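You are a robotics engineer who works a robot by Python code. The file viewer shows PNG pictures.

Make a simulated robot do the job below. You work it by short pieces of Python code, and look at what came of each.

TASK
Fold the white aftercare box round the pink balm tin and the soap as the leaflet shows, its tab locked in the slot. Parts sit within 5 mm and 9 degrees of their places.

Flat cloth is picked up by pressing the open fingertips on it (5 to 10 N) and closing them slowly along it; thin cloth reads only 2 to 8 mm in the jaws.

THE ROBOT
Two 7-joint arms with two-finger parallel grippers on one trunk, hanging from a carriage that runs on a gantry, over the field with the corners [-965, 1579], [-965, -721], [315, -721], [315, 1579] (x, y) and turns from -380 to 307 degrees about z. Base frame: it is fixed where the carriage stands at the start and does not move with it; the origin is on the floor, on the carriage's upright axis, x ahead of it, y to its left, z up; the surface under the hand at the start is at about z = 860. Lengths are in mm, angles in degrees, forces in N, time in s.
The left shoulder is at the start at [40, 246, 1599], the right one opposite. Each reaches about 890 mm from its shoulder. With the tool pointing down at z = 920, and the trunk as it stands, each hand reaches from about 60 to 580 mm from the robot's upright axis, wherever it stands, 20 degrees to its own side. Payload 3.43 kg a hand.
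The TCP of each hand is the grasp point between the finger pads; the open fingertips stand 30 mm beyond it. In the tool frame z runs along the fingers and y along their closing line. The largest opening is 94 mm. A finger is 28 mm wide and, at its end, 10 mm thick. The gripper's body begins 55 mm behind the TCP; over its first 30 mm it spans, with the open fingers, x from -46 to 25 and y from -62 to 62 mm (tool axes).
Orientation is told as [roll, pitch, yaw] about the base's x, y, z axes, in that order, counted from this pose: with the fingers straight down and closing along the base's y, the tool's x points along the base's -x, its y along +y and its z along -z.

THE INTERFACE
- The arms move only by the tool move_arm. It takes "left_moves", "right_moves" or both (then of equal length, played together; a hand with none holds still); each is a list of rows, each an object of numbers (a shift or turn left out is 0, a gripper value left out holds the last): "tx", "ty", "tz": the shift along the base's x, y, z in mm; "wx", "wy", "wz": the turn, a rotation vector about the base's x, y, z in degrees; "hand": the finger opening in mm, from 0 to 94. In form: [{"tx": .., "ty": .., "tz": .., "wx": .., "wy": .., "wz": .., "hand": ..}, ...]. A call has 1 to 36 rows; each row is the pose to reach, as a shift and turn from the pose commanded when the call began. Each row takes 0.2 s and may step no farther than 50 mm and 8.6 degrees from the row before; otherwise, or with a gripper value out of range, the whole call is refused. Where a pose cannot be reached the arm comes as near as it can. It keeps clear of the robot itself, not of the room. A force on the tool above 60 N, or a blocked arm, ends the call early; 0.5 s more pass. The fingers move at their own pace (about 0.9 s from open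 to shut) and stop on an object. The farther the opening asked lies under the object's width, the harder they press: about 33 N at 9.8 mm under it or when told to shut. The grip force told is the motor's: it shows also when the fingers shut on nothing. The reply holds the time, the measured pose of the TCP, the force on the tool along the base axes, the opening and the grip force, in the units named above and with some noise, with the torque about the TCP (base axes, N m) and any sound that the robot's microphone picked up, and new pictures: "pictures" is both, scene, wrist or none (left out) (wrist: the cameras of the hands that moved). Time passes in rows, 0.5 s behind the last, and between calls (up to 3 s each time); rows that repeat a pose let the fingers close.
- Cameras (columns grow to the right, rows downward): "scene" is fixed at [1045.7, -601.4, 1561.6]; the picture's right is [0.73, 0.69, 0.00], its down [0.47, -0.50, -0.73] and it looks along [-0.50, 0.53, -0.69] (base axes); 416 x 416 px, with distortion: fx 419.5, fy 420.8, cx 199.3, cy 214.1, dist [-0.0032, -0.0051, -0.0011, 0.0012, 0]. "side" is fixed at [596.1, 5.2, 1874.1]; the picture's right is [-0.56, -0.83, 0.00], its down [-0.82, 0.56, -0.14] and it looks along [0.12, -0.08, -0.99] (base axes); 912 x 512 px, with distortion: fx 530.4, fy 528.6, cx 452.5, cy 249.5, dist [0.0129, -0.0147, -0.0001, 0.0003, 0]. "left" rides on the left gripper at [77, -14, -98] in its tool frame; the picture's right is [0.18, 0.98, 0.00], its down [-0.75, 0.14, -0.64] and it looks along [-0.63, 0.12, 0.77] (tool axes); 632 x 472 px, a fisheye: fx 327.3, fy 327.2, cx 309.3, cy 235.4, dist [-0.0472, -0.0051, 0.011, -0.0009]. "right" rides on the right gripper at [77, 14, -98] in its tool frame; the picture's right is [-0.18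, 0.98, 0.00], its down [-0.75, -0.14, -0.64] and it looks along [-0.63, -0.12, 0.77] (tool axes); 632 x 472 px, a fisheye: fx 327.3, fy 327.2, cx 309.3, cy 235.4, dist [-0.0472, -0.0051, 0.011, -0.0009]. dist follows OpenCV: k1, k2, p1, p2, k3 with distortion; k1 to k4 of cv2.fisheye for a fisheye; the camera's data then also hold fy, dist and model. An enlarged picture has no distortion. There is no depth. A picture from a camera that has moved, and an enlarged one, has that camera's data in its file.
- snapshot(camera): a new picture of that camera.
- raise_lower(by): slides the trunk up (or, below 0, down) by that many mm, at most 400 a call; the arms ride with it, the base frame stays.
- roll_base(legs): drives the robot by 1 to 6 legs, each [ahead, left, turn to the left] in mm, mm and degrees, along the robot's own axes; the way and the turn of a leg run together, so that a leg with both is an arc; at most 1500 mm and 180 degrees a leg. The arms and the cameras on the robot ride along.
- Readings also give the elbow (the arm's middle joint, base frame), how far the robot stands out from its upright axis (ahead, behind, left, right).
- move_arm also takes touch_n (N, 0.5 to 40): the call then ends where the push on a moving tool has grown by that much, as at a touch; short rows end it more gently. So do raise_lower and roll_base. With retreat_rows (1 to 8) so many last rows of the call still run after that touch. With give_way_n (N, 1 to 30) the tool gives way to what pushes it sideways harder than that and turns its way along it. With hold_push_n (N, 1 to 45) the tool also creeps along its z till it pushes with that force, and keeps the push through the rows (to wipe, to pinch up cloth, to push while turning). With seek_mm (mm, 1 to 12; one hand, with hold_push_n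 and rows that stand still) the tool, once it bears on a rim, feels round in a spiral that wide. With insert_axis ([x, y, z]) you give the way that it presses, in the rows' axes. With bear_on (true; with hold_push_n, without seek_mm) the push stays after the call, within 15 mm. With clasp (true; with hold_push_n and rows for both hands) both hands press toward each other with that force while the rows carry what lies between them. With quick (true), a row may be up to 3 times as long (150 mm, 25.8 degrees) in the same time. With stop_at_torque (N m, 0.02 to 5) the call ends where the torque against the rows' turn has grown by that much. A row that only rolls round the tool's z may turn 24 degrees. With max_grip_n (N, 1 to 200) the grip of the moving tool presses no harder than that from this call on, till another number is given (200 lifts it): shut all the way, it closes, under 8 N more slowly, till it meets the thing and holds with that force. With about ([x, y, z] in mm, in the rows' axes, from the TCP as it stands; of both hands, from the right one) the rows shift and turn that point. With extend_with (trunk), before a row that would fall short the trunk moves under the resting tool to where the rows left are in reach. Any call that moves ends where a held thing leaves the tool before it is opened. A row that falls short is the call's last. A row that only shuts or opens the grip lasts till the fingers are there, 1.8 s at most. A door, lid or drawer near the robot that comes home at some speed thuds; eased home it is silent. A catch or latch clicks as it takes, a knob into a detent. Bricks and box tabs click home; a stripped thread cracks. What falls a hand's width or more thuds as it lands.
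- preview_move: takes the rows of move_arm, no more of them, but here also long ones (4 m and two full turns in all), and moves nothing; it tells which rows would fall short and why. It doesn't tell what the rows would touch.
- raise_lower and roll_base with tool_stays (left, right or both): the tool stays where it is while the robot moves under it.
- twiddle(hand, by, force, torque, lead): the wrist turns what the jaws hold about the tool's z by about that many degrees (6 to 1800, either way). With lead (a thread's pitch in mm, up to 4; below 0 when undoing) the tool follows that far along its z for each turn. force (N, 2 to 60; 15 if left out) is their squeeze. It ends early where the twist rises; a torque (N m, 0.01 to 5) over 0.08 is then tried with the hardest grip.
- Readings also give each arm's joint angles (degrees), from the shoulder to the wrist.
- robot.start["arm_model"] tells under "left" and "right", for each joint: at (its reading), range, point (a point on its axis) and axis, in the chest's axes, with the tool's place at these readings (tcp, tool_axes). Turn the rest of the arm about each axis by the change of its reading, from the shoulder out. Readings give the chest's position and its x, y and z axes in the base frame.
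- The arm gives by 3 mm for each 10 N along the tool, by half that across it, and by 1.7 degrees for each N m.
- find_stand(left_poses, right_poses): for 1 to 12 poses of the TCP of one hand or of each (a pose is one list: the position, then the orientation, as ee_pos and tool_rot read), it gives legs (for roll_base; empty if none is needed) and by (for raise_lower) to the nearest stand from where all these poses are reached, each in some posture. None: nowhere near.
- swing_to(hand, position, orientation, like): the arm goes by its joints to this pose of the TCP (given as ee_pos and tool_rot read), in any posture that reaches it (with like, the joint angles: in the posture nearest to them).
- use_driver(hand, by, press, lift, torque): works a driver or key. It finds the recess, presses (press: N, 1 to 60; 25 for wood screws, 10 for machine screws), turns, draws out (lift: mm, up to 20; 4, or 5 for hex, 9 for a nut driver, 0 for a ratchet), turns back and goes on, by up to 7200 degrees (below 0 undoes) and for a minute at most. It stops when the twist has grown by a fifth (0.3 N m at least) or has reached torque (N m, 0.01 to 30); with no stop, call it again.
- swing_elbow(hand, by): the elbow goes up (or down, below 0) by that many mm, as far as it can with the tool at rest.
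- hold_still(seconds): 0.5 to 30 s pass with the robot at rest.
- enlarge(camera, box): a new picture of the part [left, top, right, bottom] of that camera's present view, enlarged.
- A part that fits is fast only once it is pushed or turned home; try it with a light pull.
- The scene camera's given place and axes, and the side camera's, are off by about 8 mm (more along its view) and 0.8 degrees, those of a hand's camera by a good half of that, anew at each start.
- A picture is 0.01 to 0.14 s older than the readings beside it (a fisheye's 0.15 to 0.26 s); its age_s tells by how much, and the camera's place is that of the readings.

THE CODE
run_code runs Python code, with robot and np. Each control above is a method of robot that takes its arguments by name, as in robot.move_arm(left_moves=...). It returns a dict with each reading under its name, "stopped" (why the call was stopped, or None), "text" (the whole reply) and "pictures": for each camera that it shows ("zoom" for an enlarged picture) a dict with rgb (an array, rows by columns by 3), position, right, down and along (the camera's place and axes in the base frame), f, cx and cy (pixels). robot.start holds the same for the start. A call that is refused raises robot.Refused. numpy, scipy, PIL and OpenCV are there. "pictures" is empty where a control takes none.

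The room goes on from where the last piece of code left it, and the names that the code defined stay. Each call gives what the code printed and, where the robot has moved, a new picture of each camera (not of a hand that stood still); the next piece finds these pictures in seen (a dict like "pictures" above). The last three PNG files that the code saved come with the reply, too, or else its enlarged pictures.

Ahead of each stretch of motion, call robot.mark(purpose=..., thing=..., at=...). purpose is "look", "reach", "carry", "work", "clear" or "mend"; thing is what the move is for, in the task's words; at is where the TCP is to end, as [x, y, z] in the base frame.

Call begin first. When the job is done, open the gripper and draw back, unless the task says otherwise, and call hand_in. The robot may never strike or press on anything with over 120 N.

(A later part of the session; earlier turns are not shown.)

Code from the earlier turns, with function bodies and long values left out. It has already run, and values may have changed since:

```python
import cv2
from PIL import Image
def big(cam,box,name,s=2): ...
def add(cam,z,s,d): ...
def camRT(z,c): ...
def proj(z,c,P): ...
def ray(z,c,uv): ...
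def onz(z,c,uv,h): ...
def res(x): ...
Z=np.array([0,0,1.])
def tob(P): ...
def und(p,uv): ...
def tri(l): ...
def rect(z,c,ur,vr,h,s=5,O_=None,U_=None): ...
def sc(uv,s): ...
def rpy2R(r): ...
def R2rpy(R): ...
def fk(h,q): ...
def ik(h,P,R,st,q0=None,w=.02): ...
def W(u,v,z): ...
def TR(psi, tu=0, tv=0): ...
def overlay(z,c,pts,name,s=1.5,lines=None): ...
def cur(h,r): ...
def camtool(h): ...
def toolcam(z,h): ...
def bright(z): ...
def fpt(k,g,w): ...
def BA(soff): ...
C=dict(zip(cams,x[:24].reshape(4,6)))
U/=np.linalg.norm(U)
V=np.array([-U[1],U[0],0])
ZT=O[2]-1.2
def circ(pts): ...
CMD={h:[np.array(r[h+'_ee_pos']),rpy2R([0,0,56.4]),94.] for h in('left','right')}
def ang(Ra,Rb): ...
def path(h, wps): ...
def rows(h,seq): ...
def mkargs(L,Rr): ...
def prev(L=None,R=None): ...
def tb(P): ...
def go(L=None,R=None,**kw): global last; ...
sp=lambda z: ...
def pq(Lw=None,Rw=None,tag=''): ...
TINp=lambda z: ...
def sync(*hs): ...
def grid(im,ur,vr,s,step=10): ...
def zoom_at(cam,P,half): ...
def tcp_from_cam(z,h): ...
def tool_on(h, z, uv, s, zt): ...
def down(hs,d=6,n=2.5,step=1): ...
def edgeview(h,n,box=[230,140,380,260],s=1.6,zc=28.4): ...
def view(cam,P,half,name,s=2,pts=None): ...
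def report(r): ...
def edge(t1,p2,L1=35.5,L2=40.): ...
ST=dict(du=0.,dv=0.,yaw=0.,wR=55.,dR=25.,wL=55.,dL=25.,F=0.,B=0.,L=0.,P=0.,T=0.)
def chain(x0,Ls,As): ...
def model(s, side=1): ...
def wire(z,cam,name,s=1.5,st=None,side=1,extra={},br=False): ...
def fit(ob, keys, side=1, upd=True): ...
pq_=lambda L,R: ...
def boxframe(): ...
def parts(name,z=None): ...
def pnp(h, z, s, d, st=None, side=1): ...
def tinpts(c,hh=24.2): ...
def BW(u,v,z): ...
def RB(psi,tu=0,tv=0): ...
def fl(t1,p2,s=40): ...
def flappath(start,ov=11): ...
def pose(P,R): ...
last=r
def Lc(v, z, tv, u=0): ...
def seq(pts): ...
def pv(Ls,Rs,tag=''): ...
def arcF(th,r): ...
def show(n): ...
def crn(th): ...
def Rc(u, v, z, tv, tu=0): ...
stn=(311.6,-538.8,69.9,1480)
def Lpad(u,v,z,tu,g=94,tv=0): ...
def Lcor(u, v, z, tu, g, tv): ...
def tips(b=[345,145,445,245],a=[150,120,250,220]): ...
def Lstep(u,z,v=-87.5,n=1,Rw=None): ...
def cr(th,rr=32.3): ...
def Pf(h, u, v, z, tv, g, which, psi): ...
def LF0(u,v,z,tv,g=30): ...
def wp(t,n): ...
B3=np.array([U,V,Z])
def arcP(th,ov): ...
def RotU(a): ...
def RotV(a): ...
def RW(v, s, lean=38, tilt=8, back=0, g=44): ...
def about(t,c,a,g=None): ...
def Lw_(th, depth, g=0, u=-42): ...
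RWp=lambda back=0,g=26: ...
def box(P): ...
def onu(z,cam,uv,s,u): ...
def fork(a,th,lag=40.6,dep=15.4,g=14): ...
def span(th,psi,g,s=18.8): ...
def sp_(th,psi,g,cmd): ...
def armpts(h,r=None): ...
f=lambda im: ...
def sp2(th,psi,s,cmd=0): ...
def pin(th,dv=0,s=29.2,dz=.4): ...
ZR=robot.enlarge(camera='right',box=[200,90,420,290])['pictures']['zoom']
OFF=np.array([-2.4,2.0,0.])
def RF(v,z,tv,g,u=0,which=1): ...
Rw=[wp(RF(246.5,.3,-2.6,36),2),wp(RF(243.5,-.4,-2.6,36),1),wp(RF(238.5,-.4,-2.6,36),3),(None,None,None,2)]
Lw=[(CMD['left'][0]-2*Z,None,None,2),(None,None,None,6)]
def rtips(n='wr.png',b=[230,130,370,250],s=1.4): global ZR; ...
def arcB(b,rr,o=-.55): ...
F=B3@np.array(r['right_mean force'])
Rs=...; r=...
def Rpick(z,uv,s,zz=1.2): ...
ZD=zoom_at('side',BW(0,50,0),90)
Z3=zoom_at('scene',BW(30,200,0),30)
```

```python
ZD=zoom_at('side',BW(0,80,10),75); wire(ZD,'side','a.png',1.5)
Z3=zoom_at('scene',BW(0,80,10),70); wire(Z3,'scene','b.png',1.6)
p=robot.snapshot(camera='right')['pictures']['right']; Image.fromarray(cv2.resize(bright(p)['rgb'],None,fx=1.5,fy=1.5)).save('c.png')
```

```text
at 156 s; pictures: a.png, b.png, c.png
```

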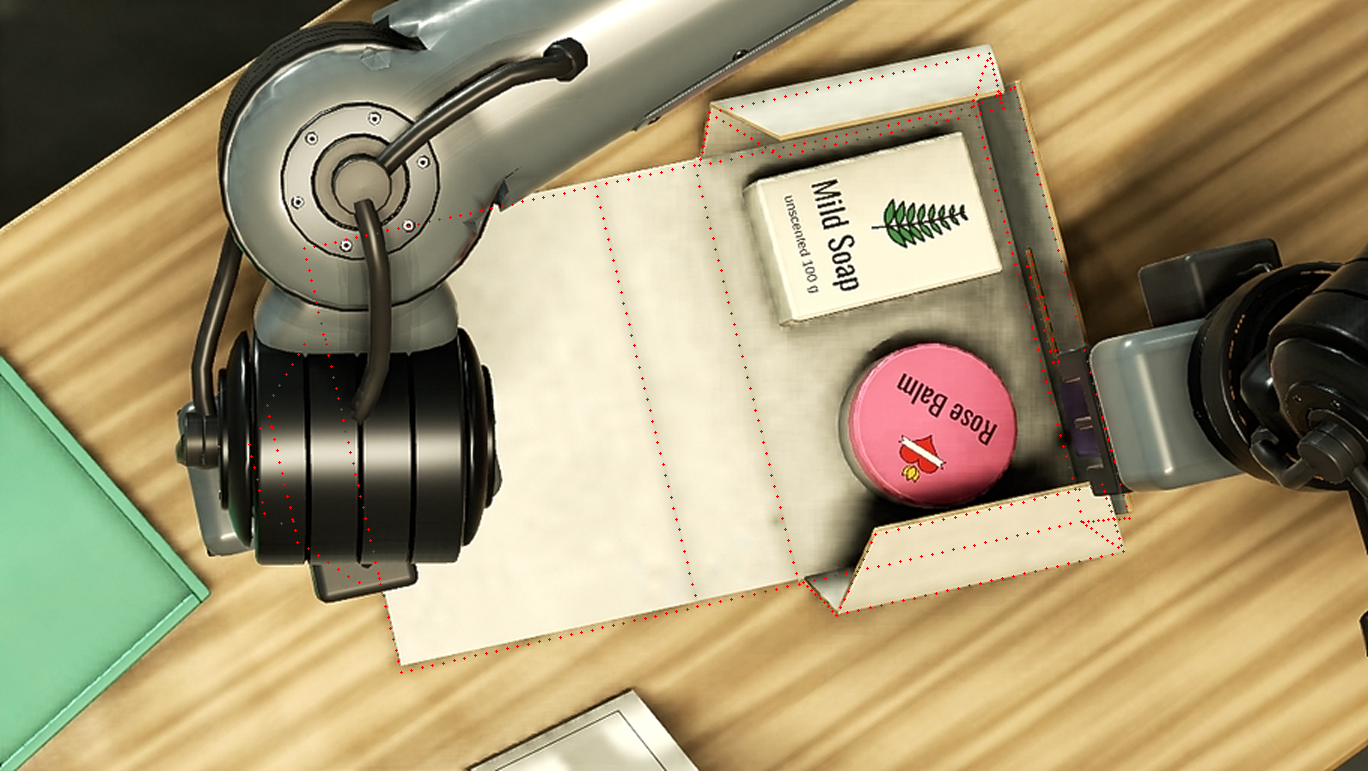

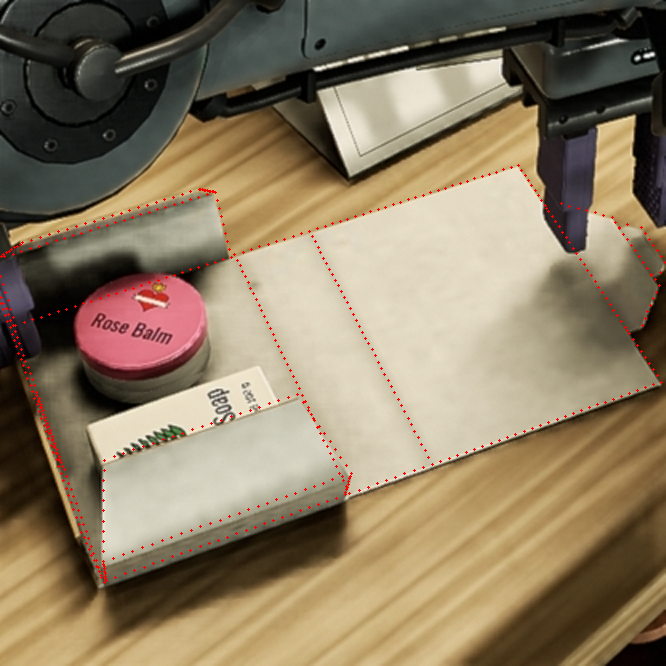

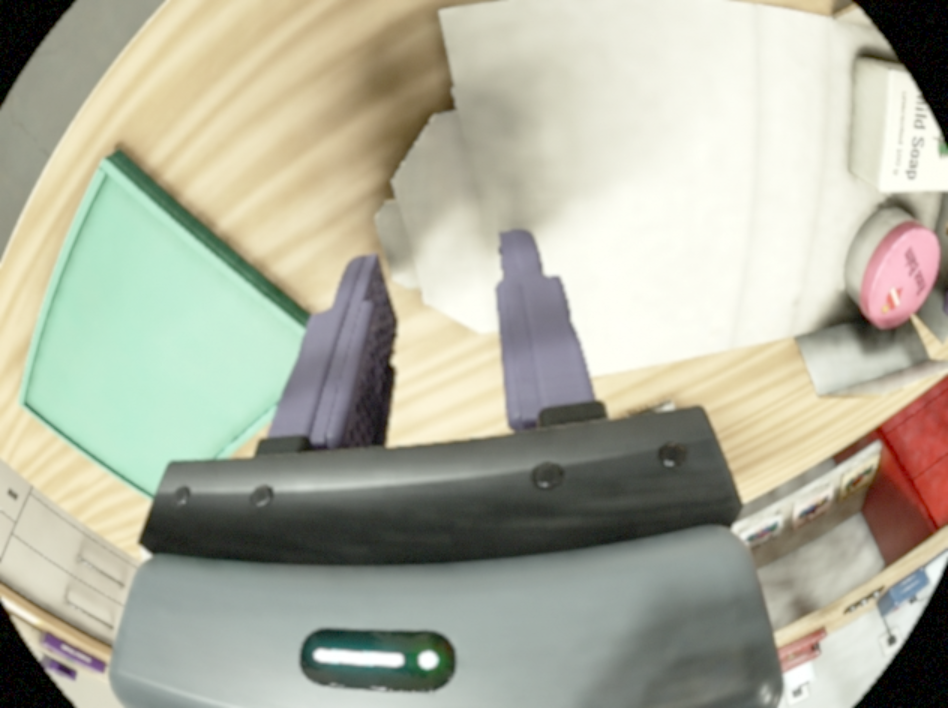

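```python
print(ZD['rgb'].shape,Z3['rgb'].shape)
o=fit([('side',ZD,1.5,{'LL':(401,665),'KL':(695,596),'KR':(595,183),'HR':(699,159)}),('scene',Z3,1.6,{'LL':(520,165),'LR':(661,381),'PR1':(641,329)})],['du','dv','yaw'],upd=False)
o=fit([('side',ZD,1.5,{'LL':(401,665),'KL':(695,596),'KR':(595,183),'HR':(699,159)})],['du','dv','yaw'],upd=False)
zz=zoom_at('scene',BW(0,215,5),32); wire(zz,'scene','b.png',2.2)
zs=zoom_at('side',BW(0,0,15),42); wire(zs,'side','a.png',1.5)
print(zz['rgb'].shape, zs['rgb'].shape)
```

```text
(514, 912, 3) (416, 416, 3)
{'du': -3.1, 'dv': 5.3, 'yaw': -0.7} rms mm 1.02
{'du': -2.9, 'dv': 5.0, 'yaw': -0.9} rms mm 0.93
(416, 416, 3) (514, 912, 3)
at 156 s; pictures: b.png, a.png
```

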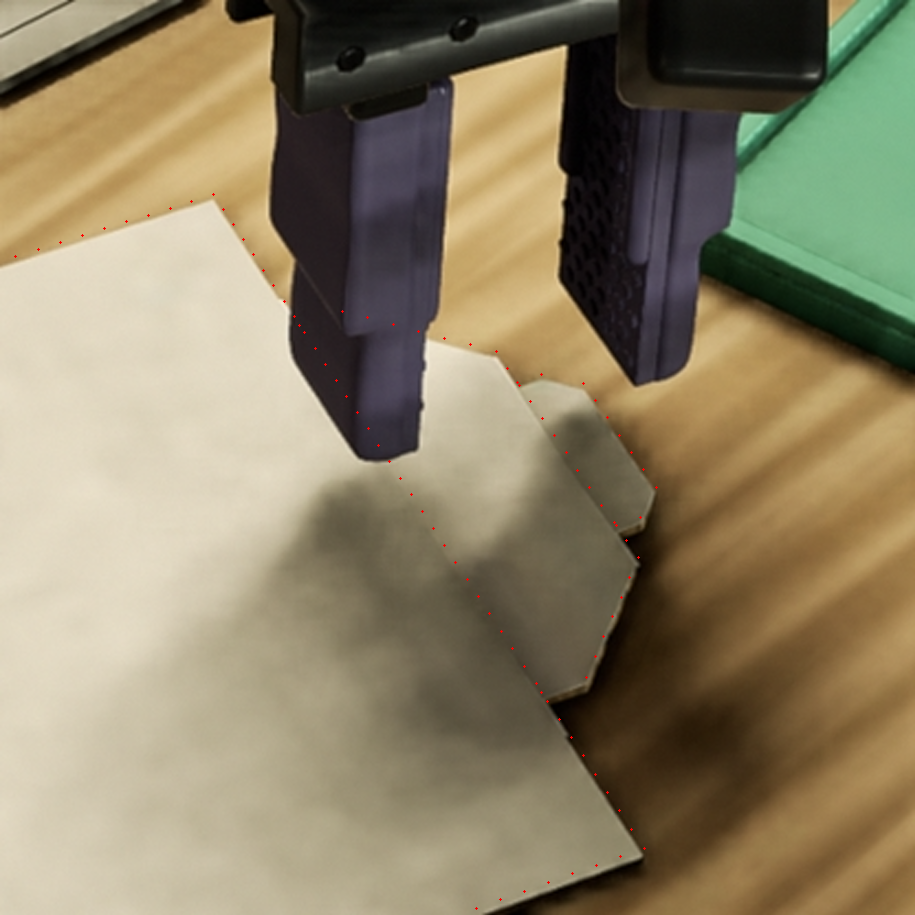

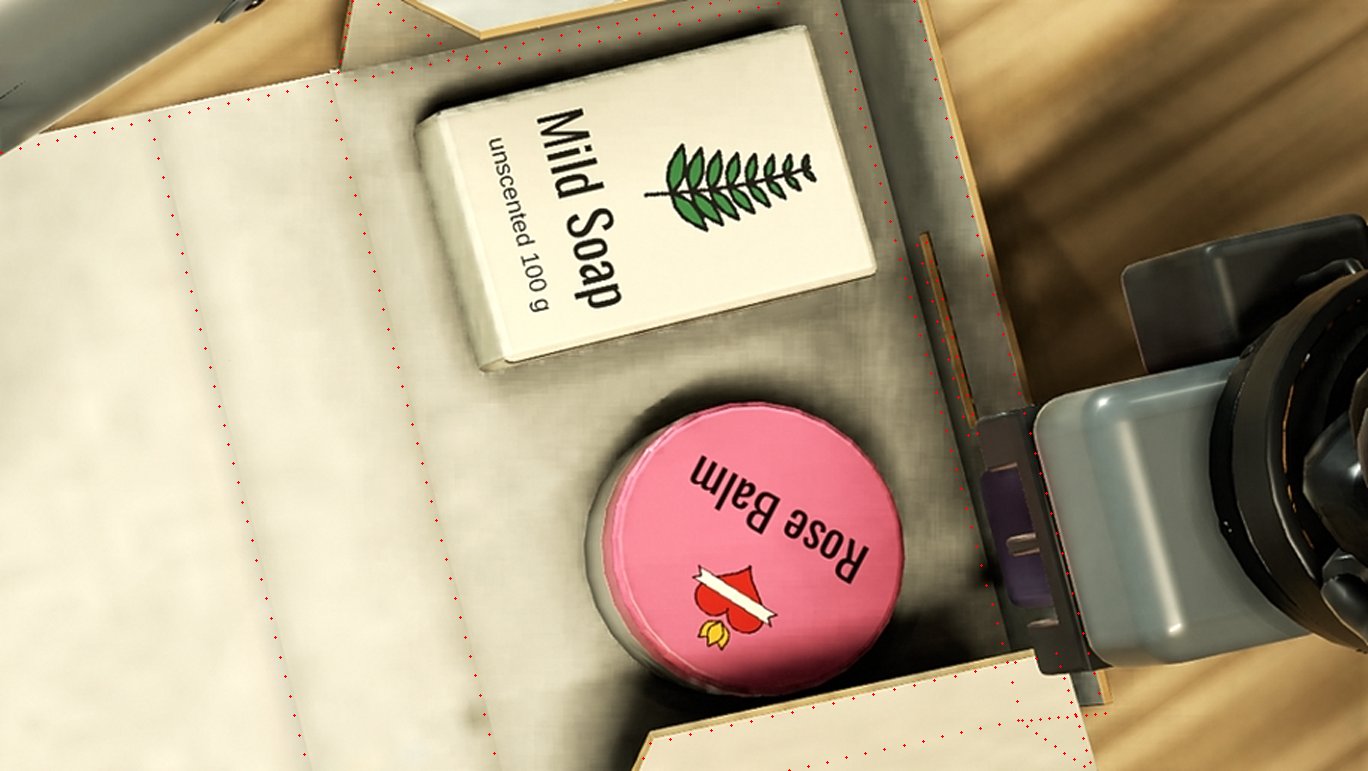

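```python
ST.update(du=-3.3,dv=5.2,yaw=-.7)
def R9(v,z,g,u=0,tv=0):
    # right hand, closing along u; (v,z) = middle of the fingertips' end
    R=RB(90,0,tv); return (BW(u+OFF[0],v+OFF[1],z+.4)-30.8*R[:,2],R,g)
print(box(CMD['right'][0]))
Rw=[wp(R9(226,18,94),3),wp(R9(226,7,94),3)]
Rw=[(R9(226,16,94)[0],RB(90),94,5),wp(R9(226,7,94),2)]
pq(None,Rw)
t0=R9(221,-1.5,80); hB=BW(0,55,.25)
Rw2=Rw+[wp(t0,2)]+[wp(about(t0,hB,a),1) for a in(5,10,15,20,25,30,35,40)]
pq(None,Rw2)
for a in (0,20,30,40):
    t=about(t0,hB,a); q,e,pts=ik('right',t[0],t[1],stn,np.array(last['right_joint angles'])); print(a,np.round(q),round(e,1),[np.round(box(p)) for p in pts[[3,5]]])
print([np.round(box(p)) for p in armpts('left')],[np.round(box(p)) for p in armpts('right')])
```

```text
[ -4.1 221.8  58.7]
 | every row is in reach
 | every row is in reach
0 [ 21.  -5. -16.  58.  -3. -79.  22.] 0.0 [array([ 112., -107.,  317.]), array([ -2., 223., 220.])]
20 [  9.   7. -31.  87.   1. -74.  32.] 0.0 [array([ 182., -173.,  291.]), array([ -2., 138., 264.])]
30 [  7.  15. -41.  96.  16. -69.  30.] 0.0 [array([ 223., -189.,  293.]), array([ -2.,  91., 274.])]
40 [-11.  -7. -25. 102.  39. -48. -18.] 0.0 [array([ 106., -288.,  287.]), array([ -2.,  43., 276.])]
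[array([-262., -268.,  621.]), array([-335., -271.,  621.]), array([-349., -272.,  520.]), array([-357., -257.,  281.]), array([-114., -111.,  249.]), array([-45., -75., 249.]), array([-45., -71., 194.])] [array([  84., -255.,  621.]), array([ 157., -253.,  621.]), array([ 158., -199.,  535.]), array([146., -48., 349.]), array([ 70., 214., 269.]), array([ -4., 228., 248.]), array([ -4., 226., 193.])]
at 156 s; pictures: scene, side
```

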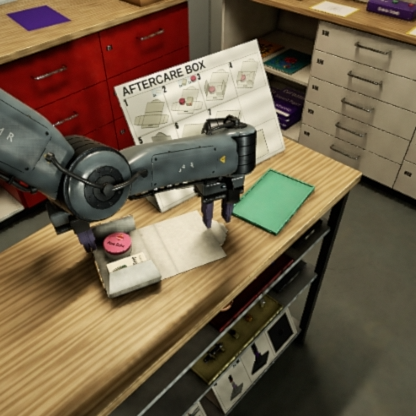

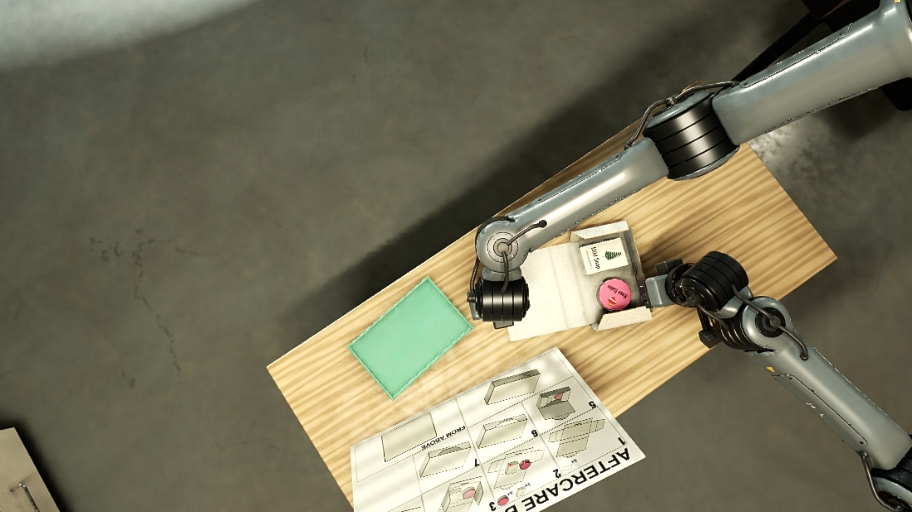

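```python
t=R9(226,7,94)
robot.mark(purpose='reach',thing='lid flap of the aftercare box',at=list(t[0]))
r=go(None,path('right',Rw))
p=robot.snapshot(camera='right')['pictures']['right']
ZR=robot.enlarge(camera='right',box=[150,110,470,300])['pictures']['zoom']; Image.fromarray(cv2.resize(bright(ZR)['rgb'],None,fx=2,fy=2,interpolation=cv2.INTER_CUBIC)).save('wr.png')
Z3=zoom_at('scene',BW(0,215,5),32); wire(Z3,'scene','b.png',2.2)
print(ZR['rgb'].shape)
```

```text
Traceback (most recent call last):
  File "code124", line 3, in <module>
    r=go(None,path('right',Rw))
  File "code16", line 53, in go
    S,a=mkargs(L,R); r=robot.move_arm(**a,**kw); last=r
                       ~~~~~~~~~~~~~~^^^^^^^^^^
Refused: row 1 steps farther than a row can; nothing moved
at 156 s; pictures: scene, side
```

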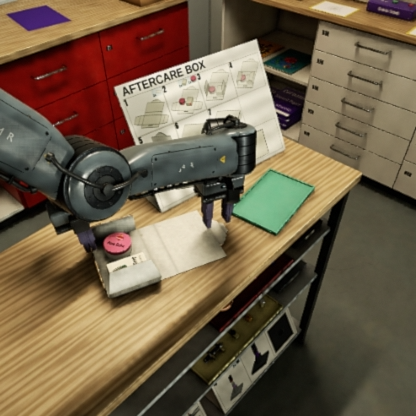

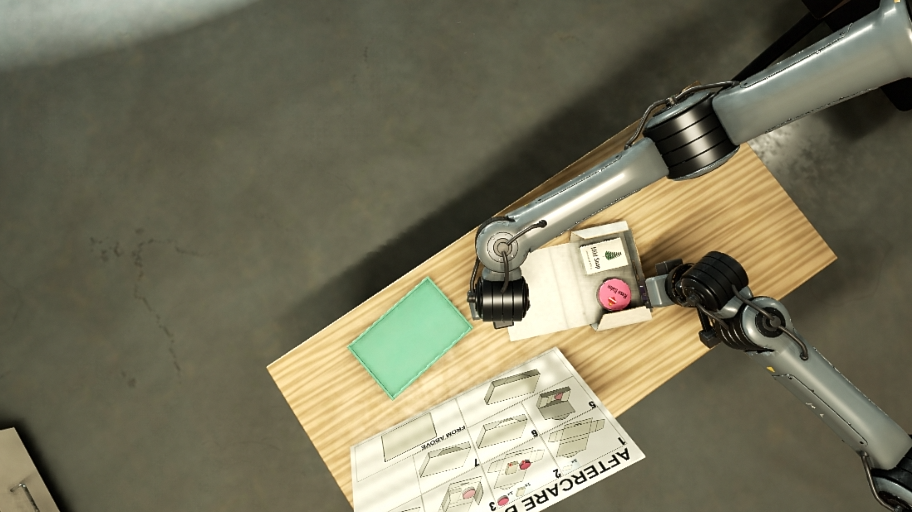

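```python
t=R9(226,7,94)
Rw=[(t[0],RB(90),94,11)]
r=go(None,path('right',Rw))
ZR=robot.enlarge(camera='right',box=[150,110,470,300])['pictures']['zoom']; Image.fromarray(cv2.resize(bright(ZR)['rgb'],None,fx=2,fy=2,interpolation=cv2.INTER_CUBIC)).save('wr.png')
Z3=zoom_at('scene',BW(0,215,5),32); wire(Z3,'scene','b.png',2.2)
print(ZR['rgb'].shape)
```

```text
t 158.3 stopped: None
  left box [-48.1 -54.1  59.3] err [ 0.4 -1.1  0.1] aerr 0.5 F [-1.18, -1.11, 2.8] open 0.8 grip 32.9 q [  0   8 -61  97  -3 -87 -27]
  right box [ -1.8 232.   38.1] err [ 1.1 -1.2 -0.1] aerr 0.2 F [-0.07, 0.72, -0.5] open 93.7 grip 0.0 q [ 22  -3 -16  58 -18 -80  36]
  ['stops so far: 2']
(632, 632, 3)
at 158 s; pictures: scene, right, side, wr.png, b.png
```

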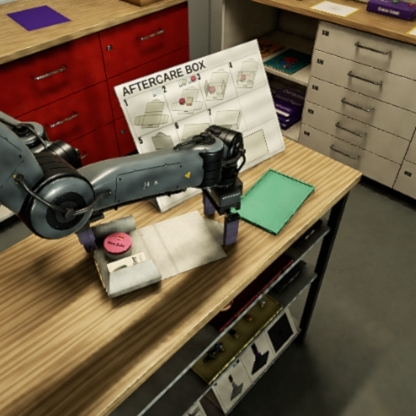

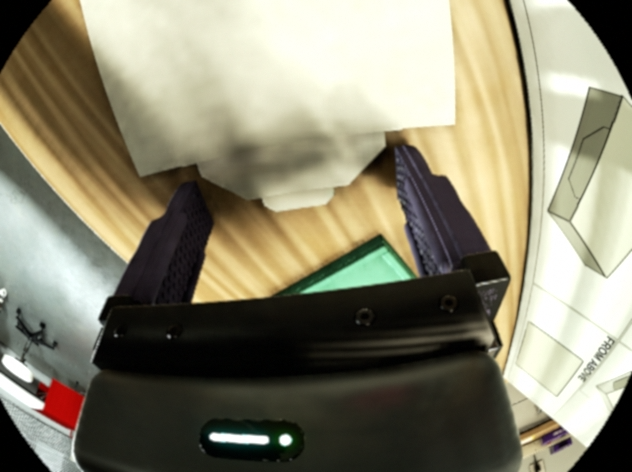

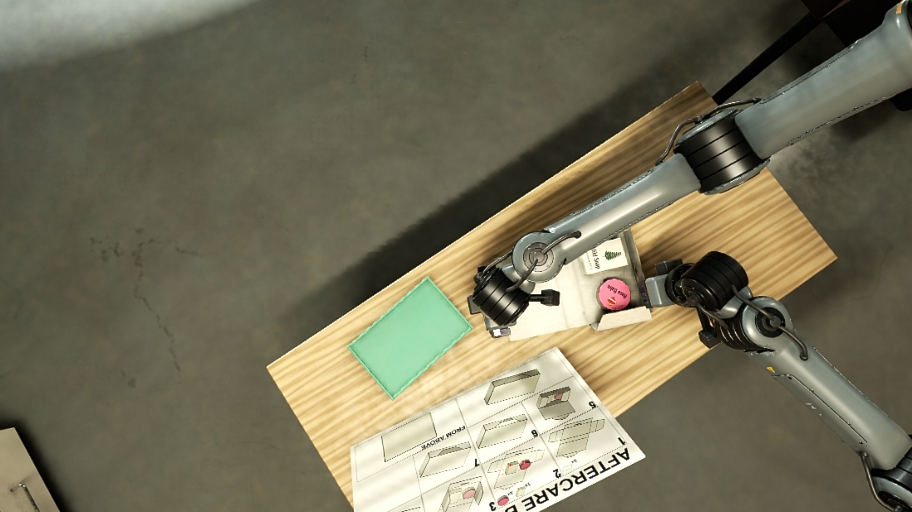

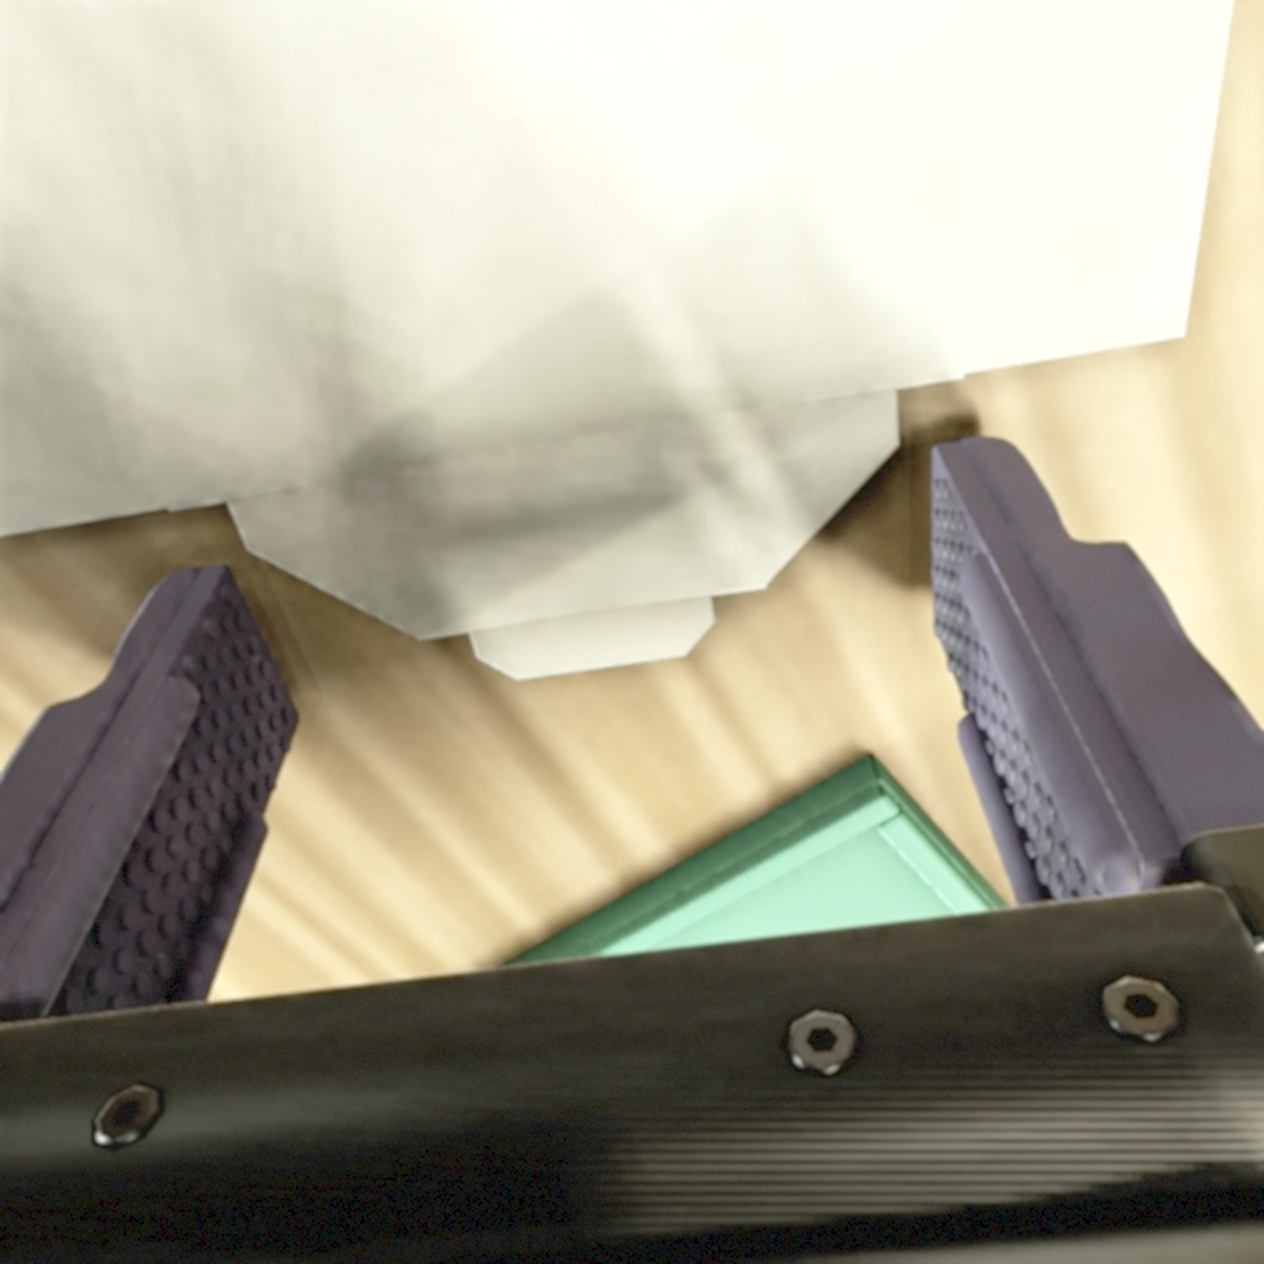

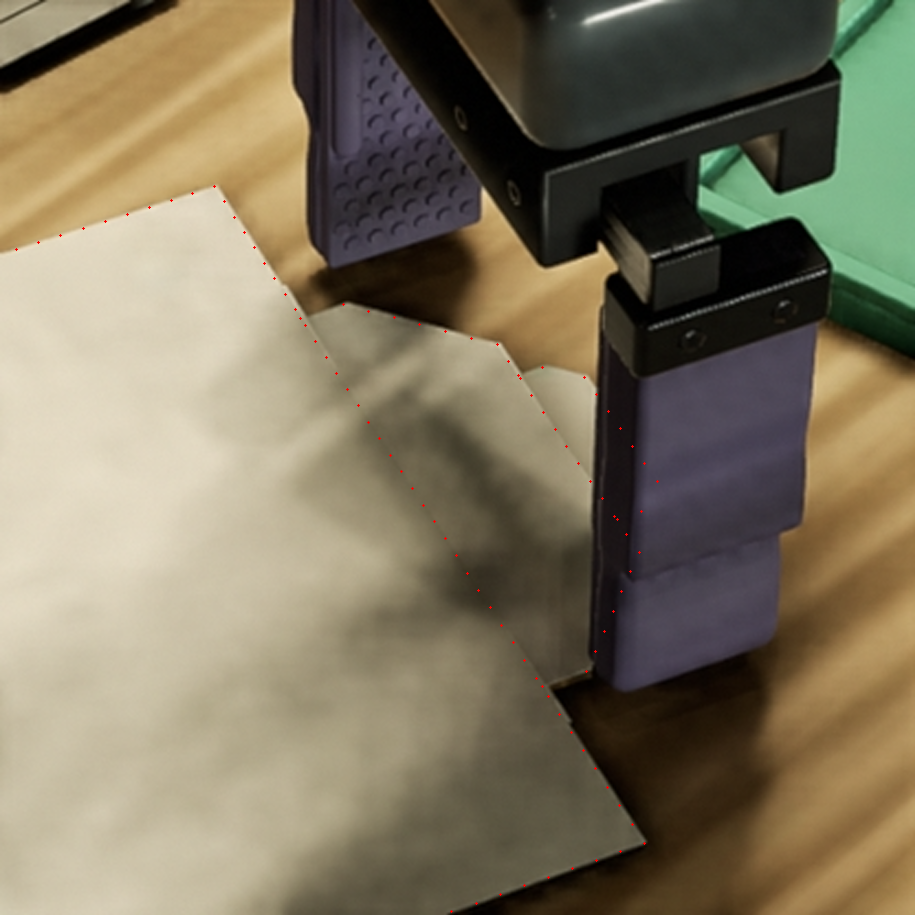

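```python
for n,uv in dict(PL0=(897,390),PL1=(898,443),PR0=(228,502),PR1=(247,549),PL2=(766,587),PR2=(420,639),TL2=(688,655),TR2=(518,679),LL=(1186,336)).items(): print(n,np.round(Rpick(ZR,uv,2),1))
for n,uv in dict(fL=(933,447),fR=(230,567),fLb=(935,632),fRb=(298,717)).items(): print(n,np.round(Rpick(ZR,uv,2,7),1))
print(box(CMD['right'][0]))
```

```text
PL0 [-46.6 208.6   1.2]
PL1 [-46.5 215.8   1.2]
PR0 [ 44.3 208.    1.2]
PR1 [ 44.6 215.4   1.2]
PL2 [-27.1 234.7   1.2]
PR2 [ 25.1 234.5   1.2]
TL2 [-14.3 244.6   1.2]
TR2 [ 12.3 244.3   1.2]
LL [-82.  208.1   1.2]
fL [-49.9 214.4   7. ]
fR [ 45.2 214.8   7. ]
fLb [-50.1 242.9   7. ]
fRb [ 45.7 241.3   7. ]
[ -2.4 228.   38.2]
at 158 s; pictures: none, as the robot has not moved
```

```python
OFF=np.array([-1.4,2.3,0.])
t=R9(221,-1.8,94)
robot.mark(purpose='reach',thing='lid flap of the aftercare box',at=list(t[0]))
r=go(None,path('right',[wp(R9(221.6,3,94),2),wp(t,2),wp(t,2)]))
ZR=robot.enlarge(camera='right',box=[150,110,470,300])['pictures']['zoom']; Image.fromarray(cv2.resize(bright(ZR)['rgb'],None,fx=2,fy=2,interpolation=cv2.INTER_CUBIC)).save('wr.png')
print(r['right_ft_torque'] if 'right_ft_torque' in r else [k for k in r if 'torq' in k])
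```

```text
t 159.5 stopped: None
  left box [-48.1 -54.1  59.3] err [ 0.4 -1.1  0.1] aerr 0.5 Fmean [-0.6, -0.68, 3.29] open 0.8 grip 32.8 q [  0   8 -61  97  -3 -87 -27]
  right box [ -1.2 228.3  31.6] err [ 0.8 -0.2  2.2] aerr 0.2 Fmean [0.65, -2.27, 5.06] open 93.8 grip 0.0 q [ 22  -3 -16  58 -18 -79  36]
  ['stops so far: 2']
[-0.03, -0.2, 0.02]
at 160 s; pictures: scene, right, side, wr.png
```

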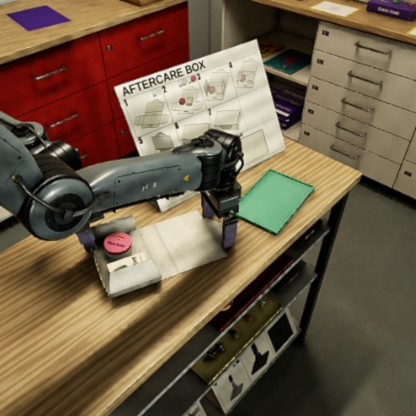

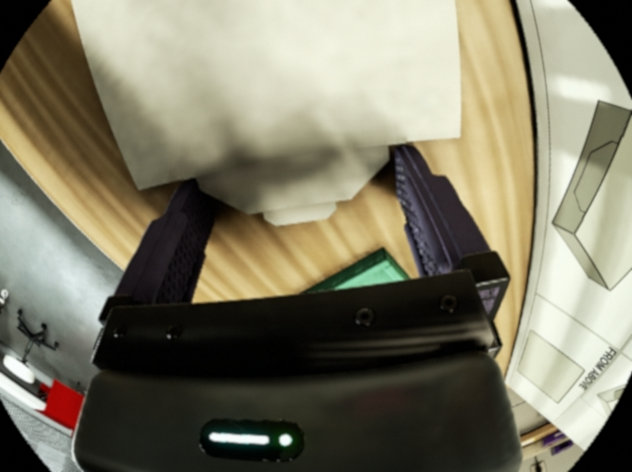

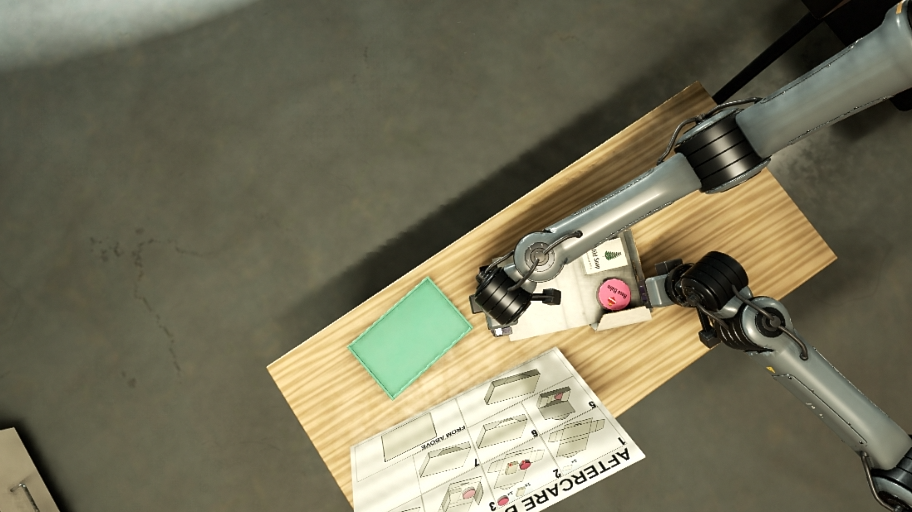

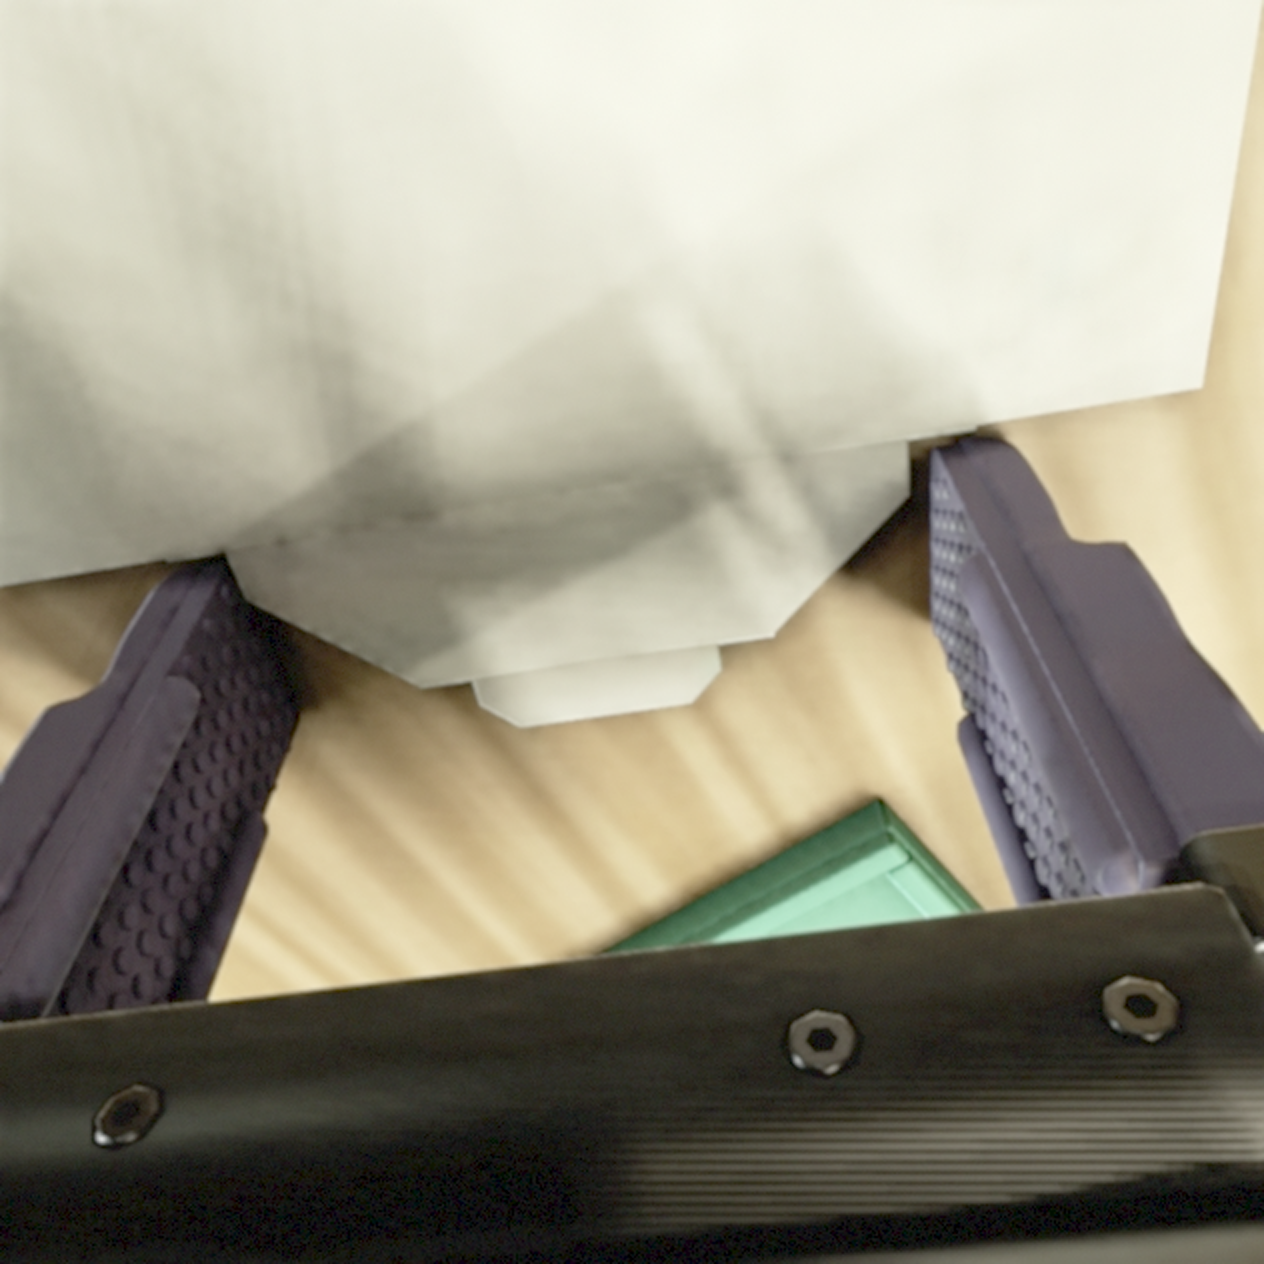

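```python
z1=robot.enlarge(camera='right',box=[160,150,240,230])['pictures']['zoom']; z2=robot.enlarge(camera='right',box=[360,115,440,195])['pictures']['zoom']
g=lambda z:(255*(z['rgb']/255.)**.55).astype('uint8')
Image.fromarray(np.hstack([g(z1),g(z2)])).save('wr.png')
Z3=zoom_at('scene',BW(0,212,0),26); Image.fromarray(cv2.resize(g(Z3),None,fx=2.4,fy=2.4,interpolation=cv2.INTER_CUBIC)).save('b.png')
ZD=zoom_at('side',BW(-45,212,0),22); Image.fromarray(g(ZD)).save('a.png')
print(np.round(B3@cur('right',last)[1] if False else np.array([U,V,Z])@cur('right',last)[1],4))
```

```text
[[-0. -1. -0.]
 [-1.  0. -0.]
 [ 0.  0. -1.]]
at 160 s; pictures: wr.png, b.png, a.png
```

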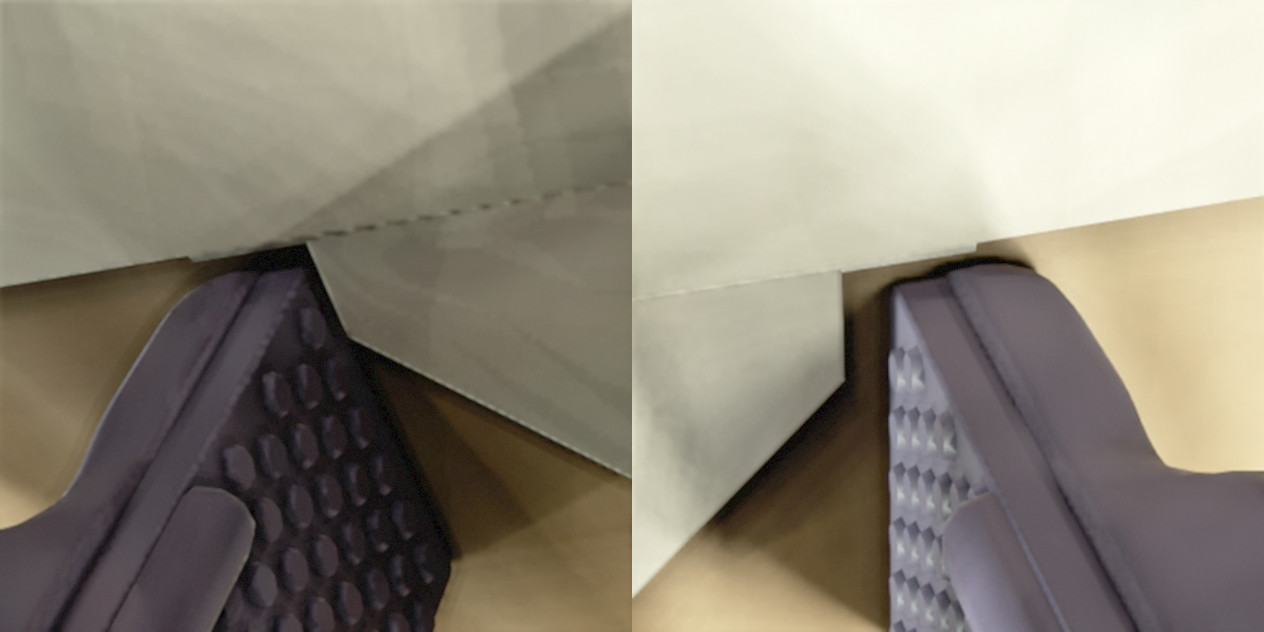

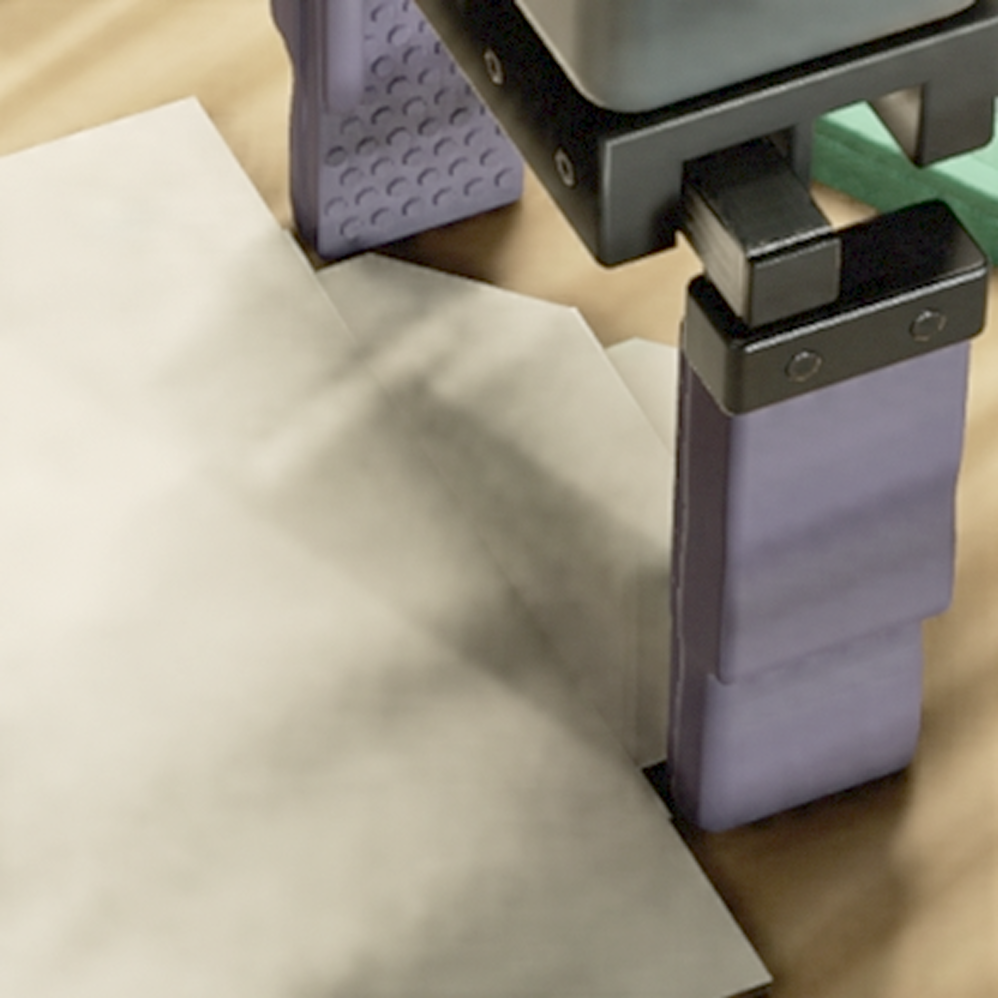

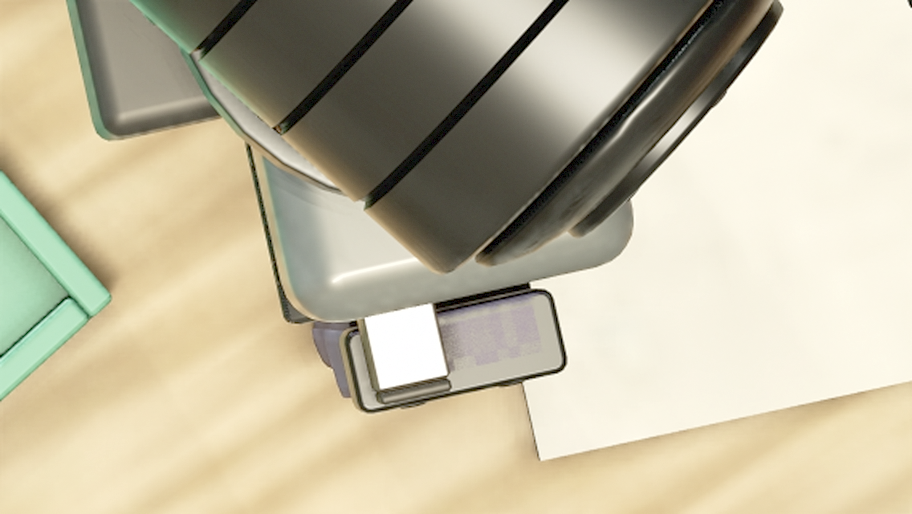

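```python
Rm=cur('right',last)[1]; print(['%.4f'%x for x in (np.array([U,V,Z])@Rm).ravel()])
print(last['text'])
tq=np.array(last['right_ft_torque']); print('torque uv', tq@U, tq@V)
```

```text
['-0.0103', '-0.9999', '-0.0000', '-0.9999', '0.0103', '-0.0035', '0.0035', '0.0000', '-1.0000']
clock: 159.5
left_ee_pos: [441.4, -331.2, 918.4]
left_tool_rot: [4.5, -0.2, -22.1]
left_ft_force: [-0.6, -1.2, 3.6]
left_mean force: [-0.81, -0.41, 3.29]
left_ft_torque: [-0.03, -0.07, -0.04]
left_opening: 0.8
left_finger_force: 32.8
left_joint angles: [-0.1, 8.3, -61.3, 97.1, -3.3, -87.3, -27.1]
left_elbow: [79.7, -395.1, 1140.9]
right_ee_pos: [588.1, -85.4, 890.7]
right_tool_rot: [0.0, 0.2, 68.0]
right_ft_force: [-0.3, -0.8, 4.1]
right_mean force: [-0.22, -2.35, 5.06]
right_ft_torque: [-0.03, -0.2, 0.02]
right_opening: 93.8
right_finger_force: 0.0
right_joint angles: [21.9, -3.0, -16.2, 57.5, -18.2, -79.1, 36.0]
right_elbow: [584.1, -428.4, 1175.9]
right joints allow a turn about the tool's z of: [90.0, -330.0]
trunk travel left (down, up): [-633.0, 148.0]
robot x, y, heading: [311.6, -538.9, 69.9]
stands out: [574.0, 94.0, 336.0, 306.0]
chest position: [310.2, -539.0, 1479.8]
chest axes: [[0.3417, 0.9398, -0.0001], [-0.9398, 0.3417, -0.0001], [0.0, 0.0001, 1.0]]
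stops so far: 2
torque uv 0.04507318154542693 -0.19715072484110474
at 160 s; pictures: none, as the robot has not moved
```

```python
p,R,g=CMD['right']; Q=RotV(-.3)
t=(p-1.0*Z+.5*(BW(1,0,0)-BW(0,0,0))+.5*V,Q@R,78)
robot.mark(purpose='reach',thing='lid flap of the aftercare box',at=list(t[0]))
r=go(None,[(t[0],t[1],94)]+[t]*4,max_grip_n=16)
tq=np.array(last['right_ft_torque']); print('torque uv', tq@U, tq@V)
z1=robot.enlarge(camera='right',box=[160,150,240,230])['pictures']['zoom']; z2=robot.enlarge(camera='right',box=[360,115,440,195])['pictures']['zoom']
gm=lambda z:(255*(z['rgb']/255.)**.55).astype('uint8')
Image.fromarray(np.hstack([gm(z1),gm(z2)])).save('wr.png')
```

```text
t 161.2 stopped: None
  left box [-48.1 -53.9  59.2] err [ 0.3 -0.9  0. ] aerr 0.6 Fmean [0.04, -0.87, 3.11] open 0.8 grip 33.4 q [  0   8 -61  97  -3 -87 -27]
  right box [ -1.5 230.2  30.6] err [-0.   1.2  2.2] aerr 0.4 Fmean [-0.87, -2.72, 7.95] open 89.2 grip 14.1 q [ 22  -3 -16  58 -18 -79  36]
  ['stops so far: 2']
torque uv -0.012960173001510188 0.005659851214557364
at 161 s; pictures: scene, right, side, wr.png
```

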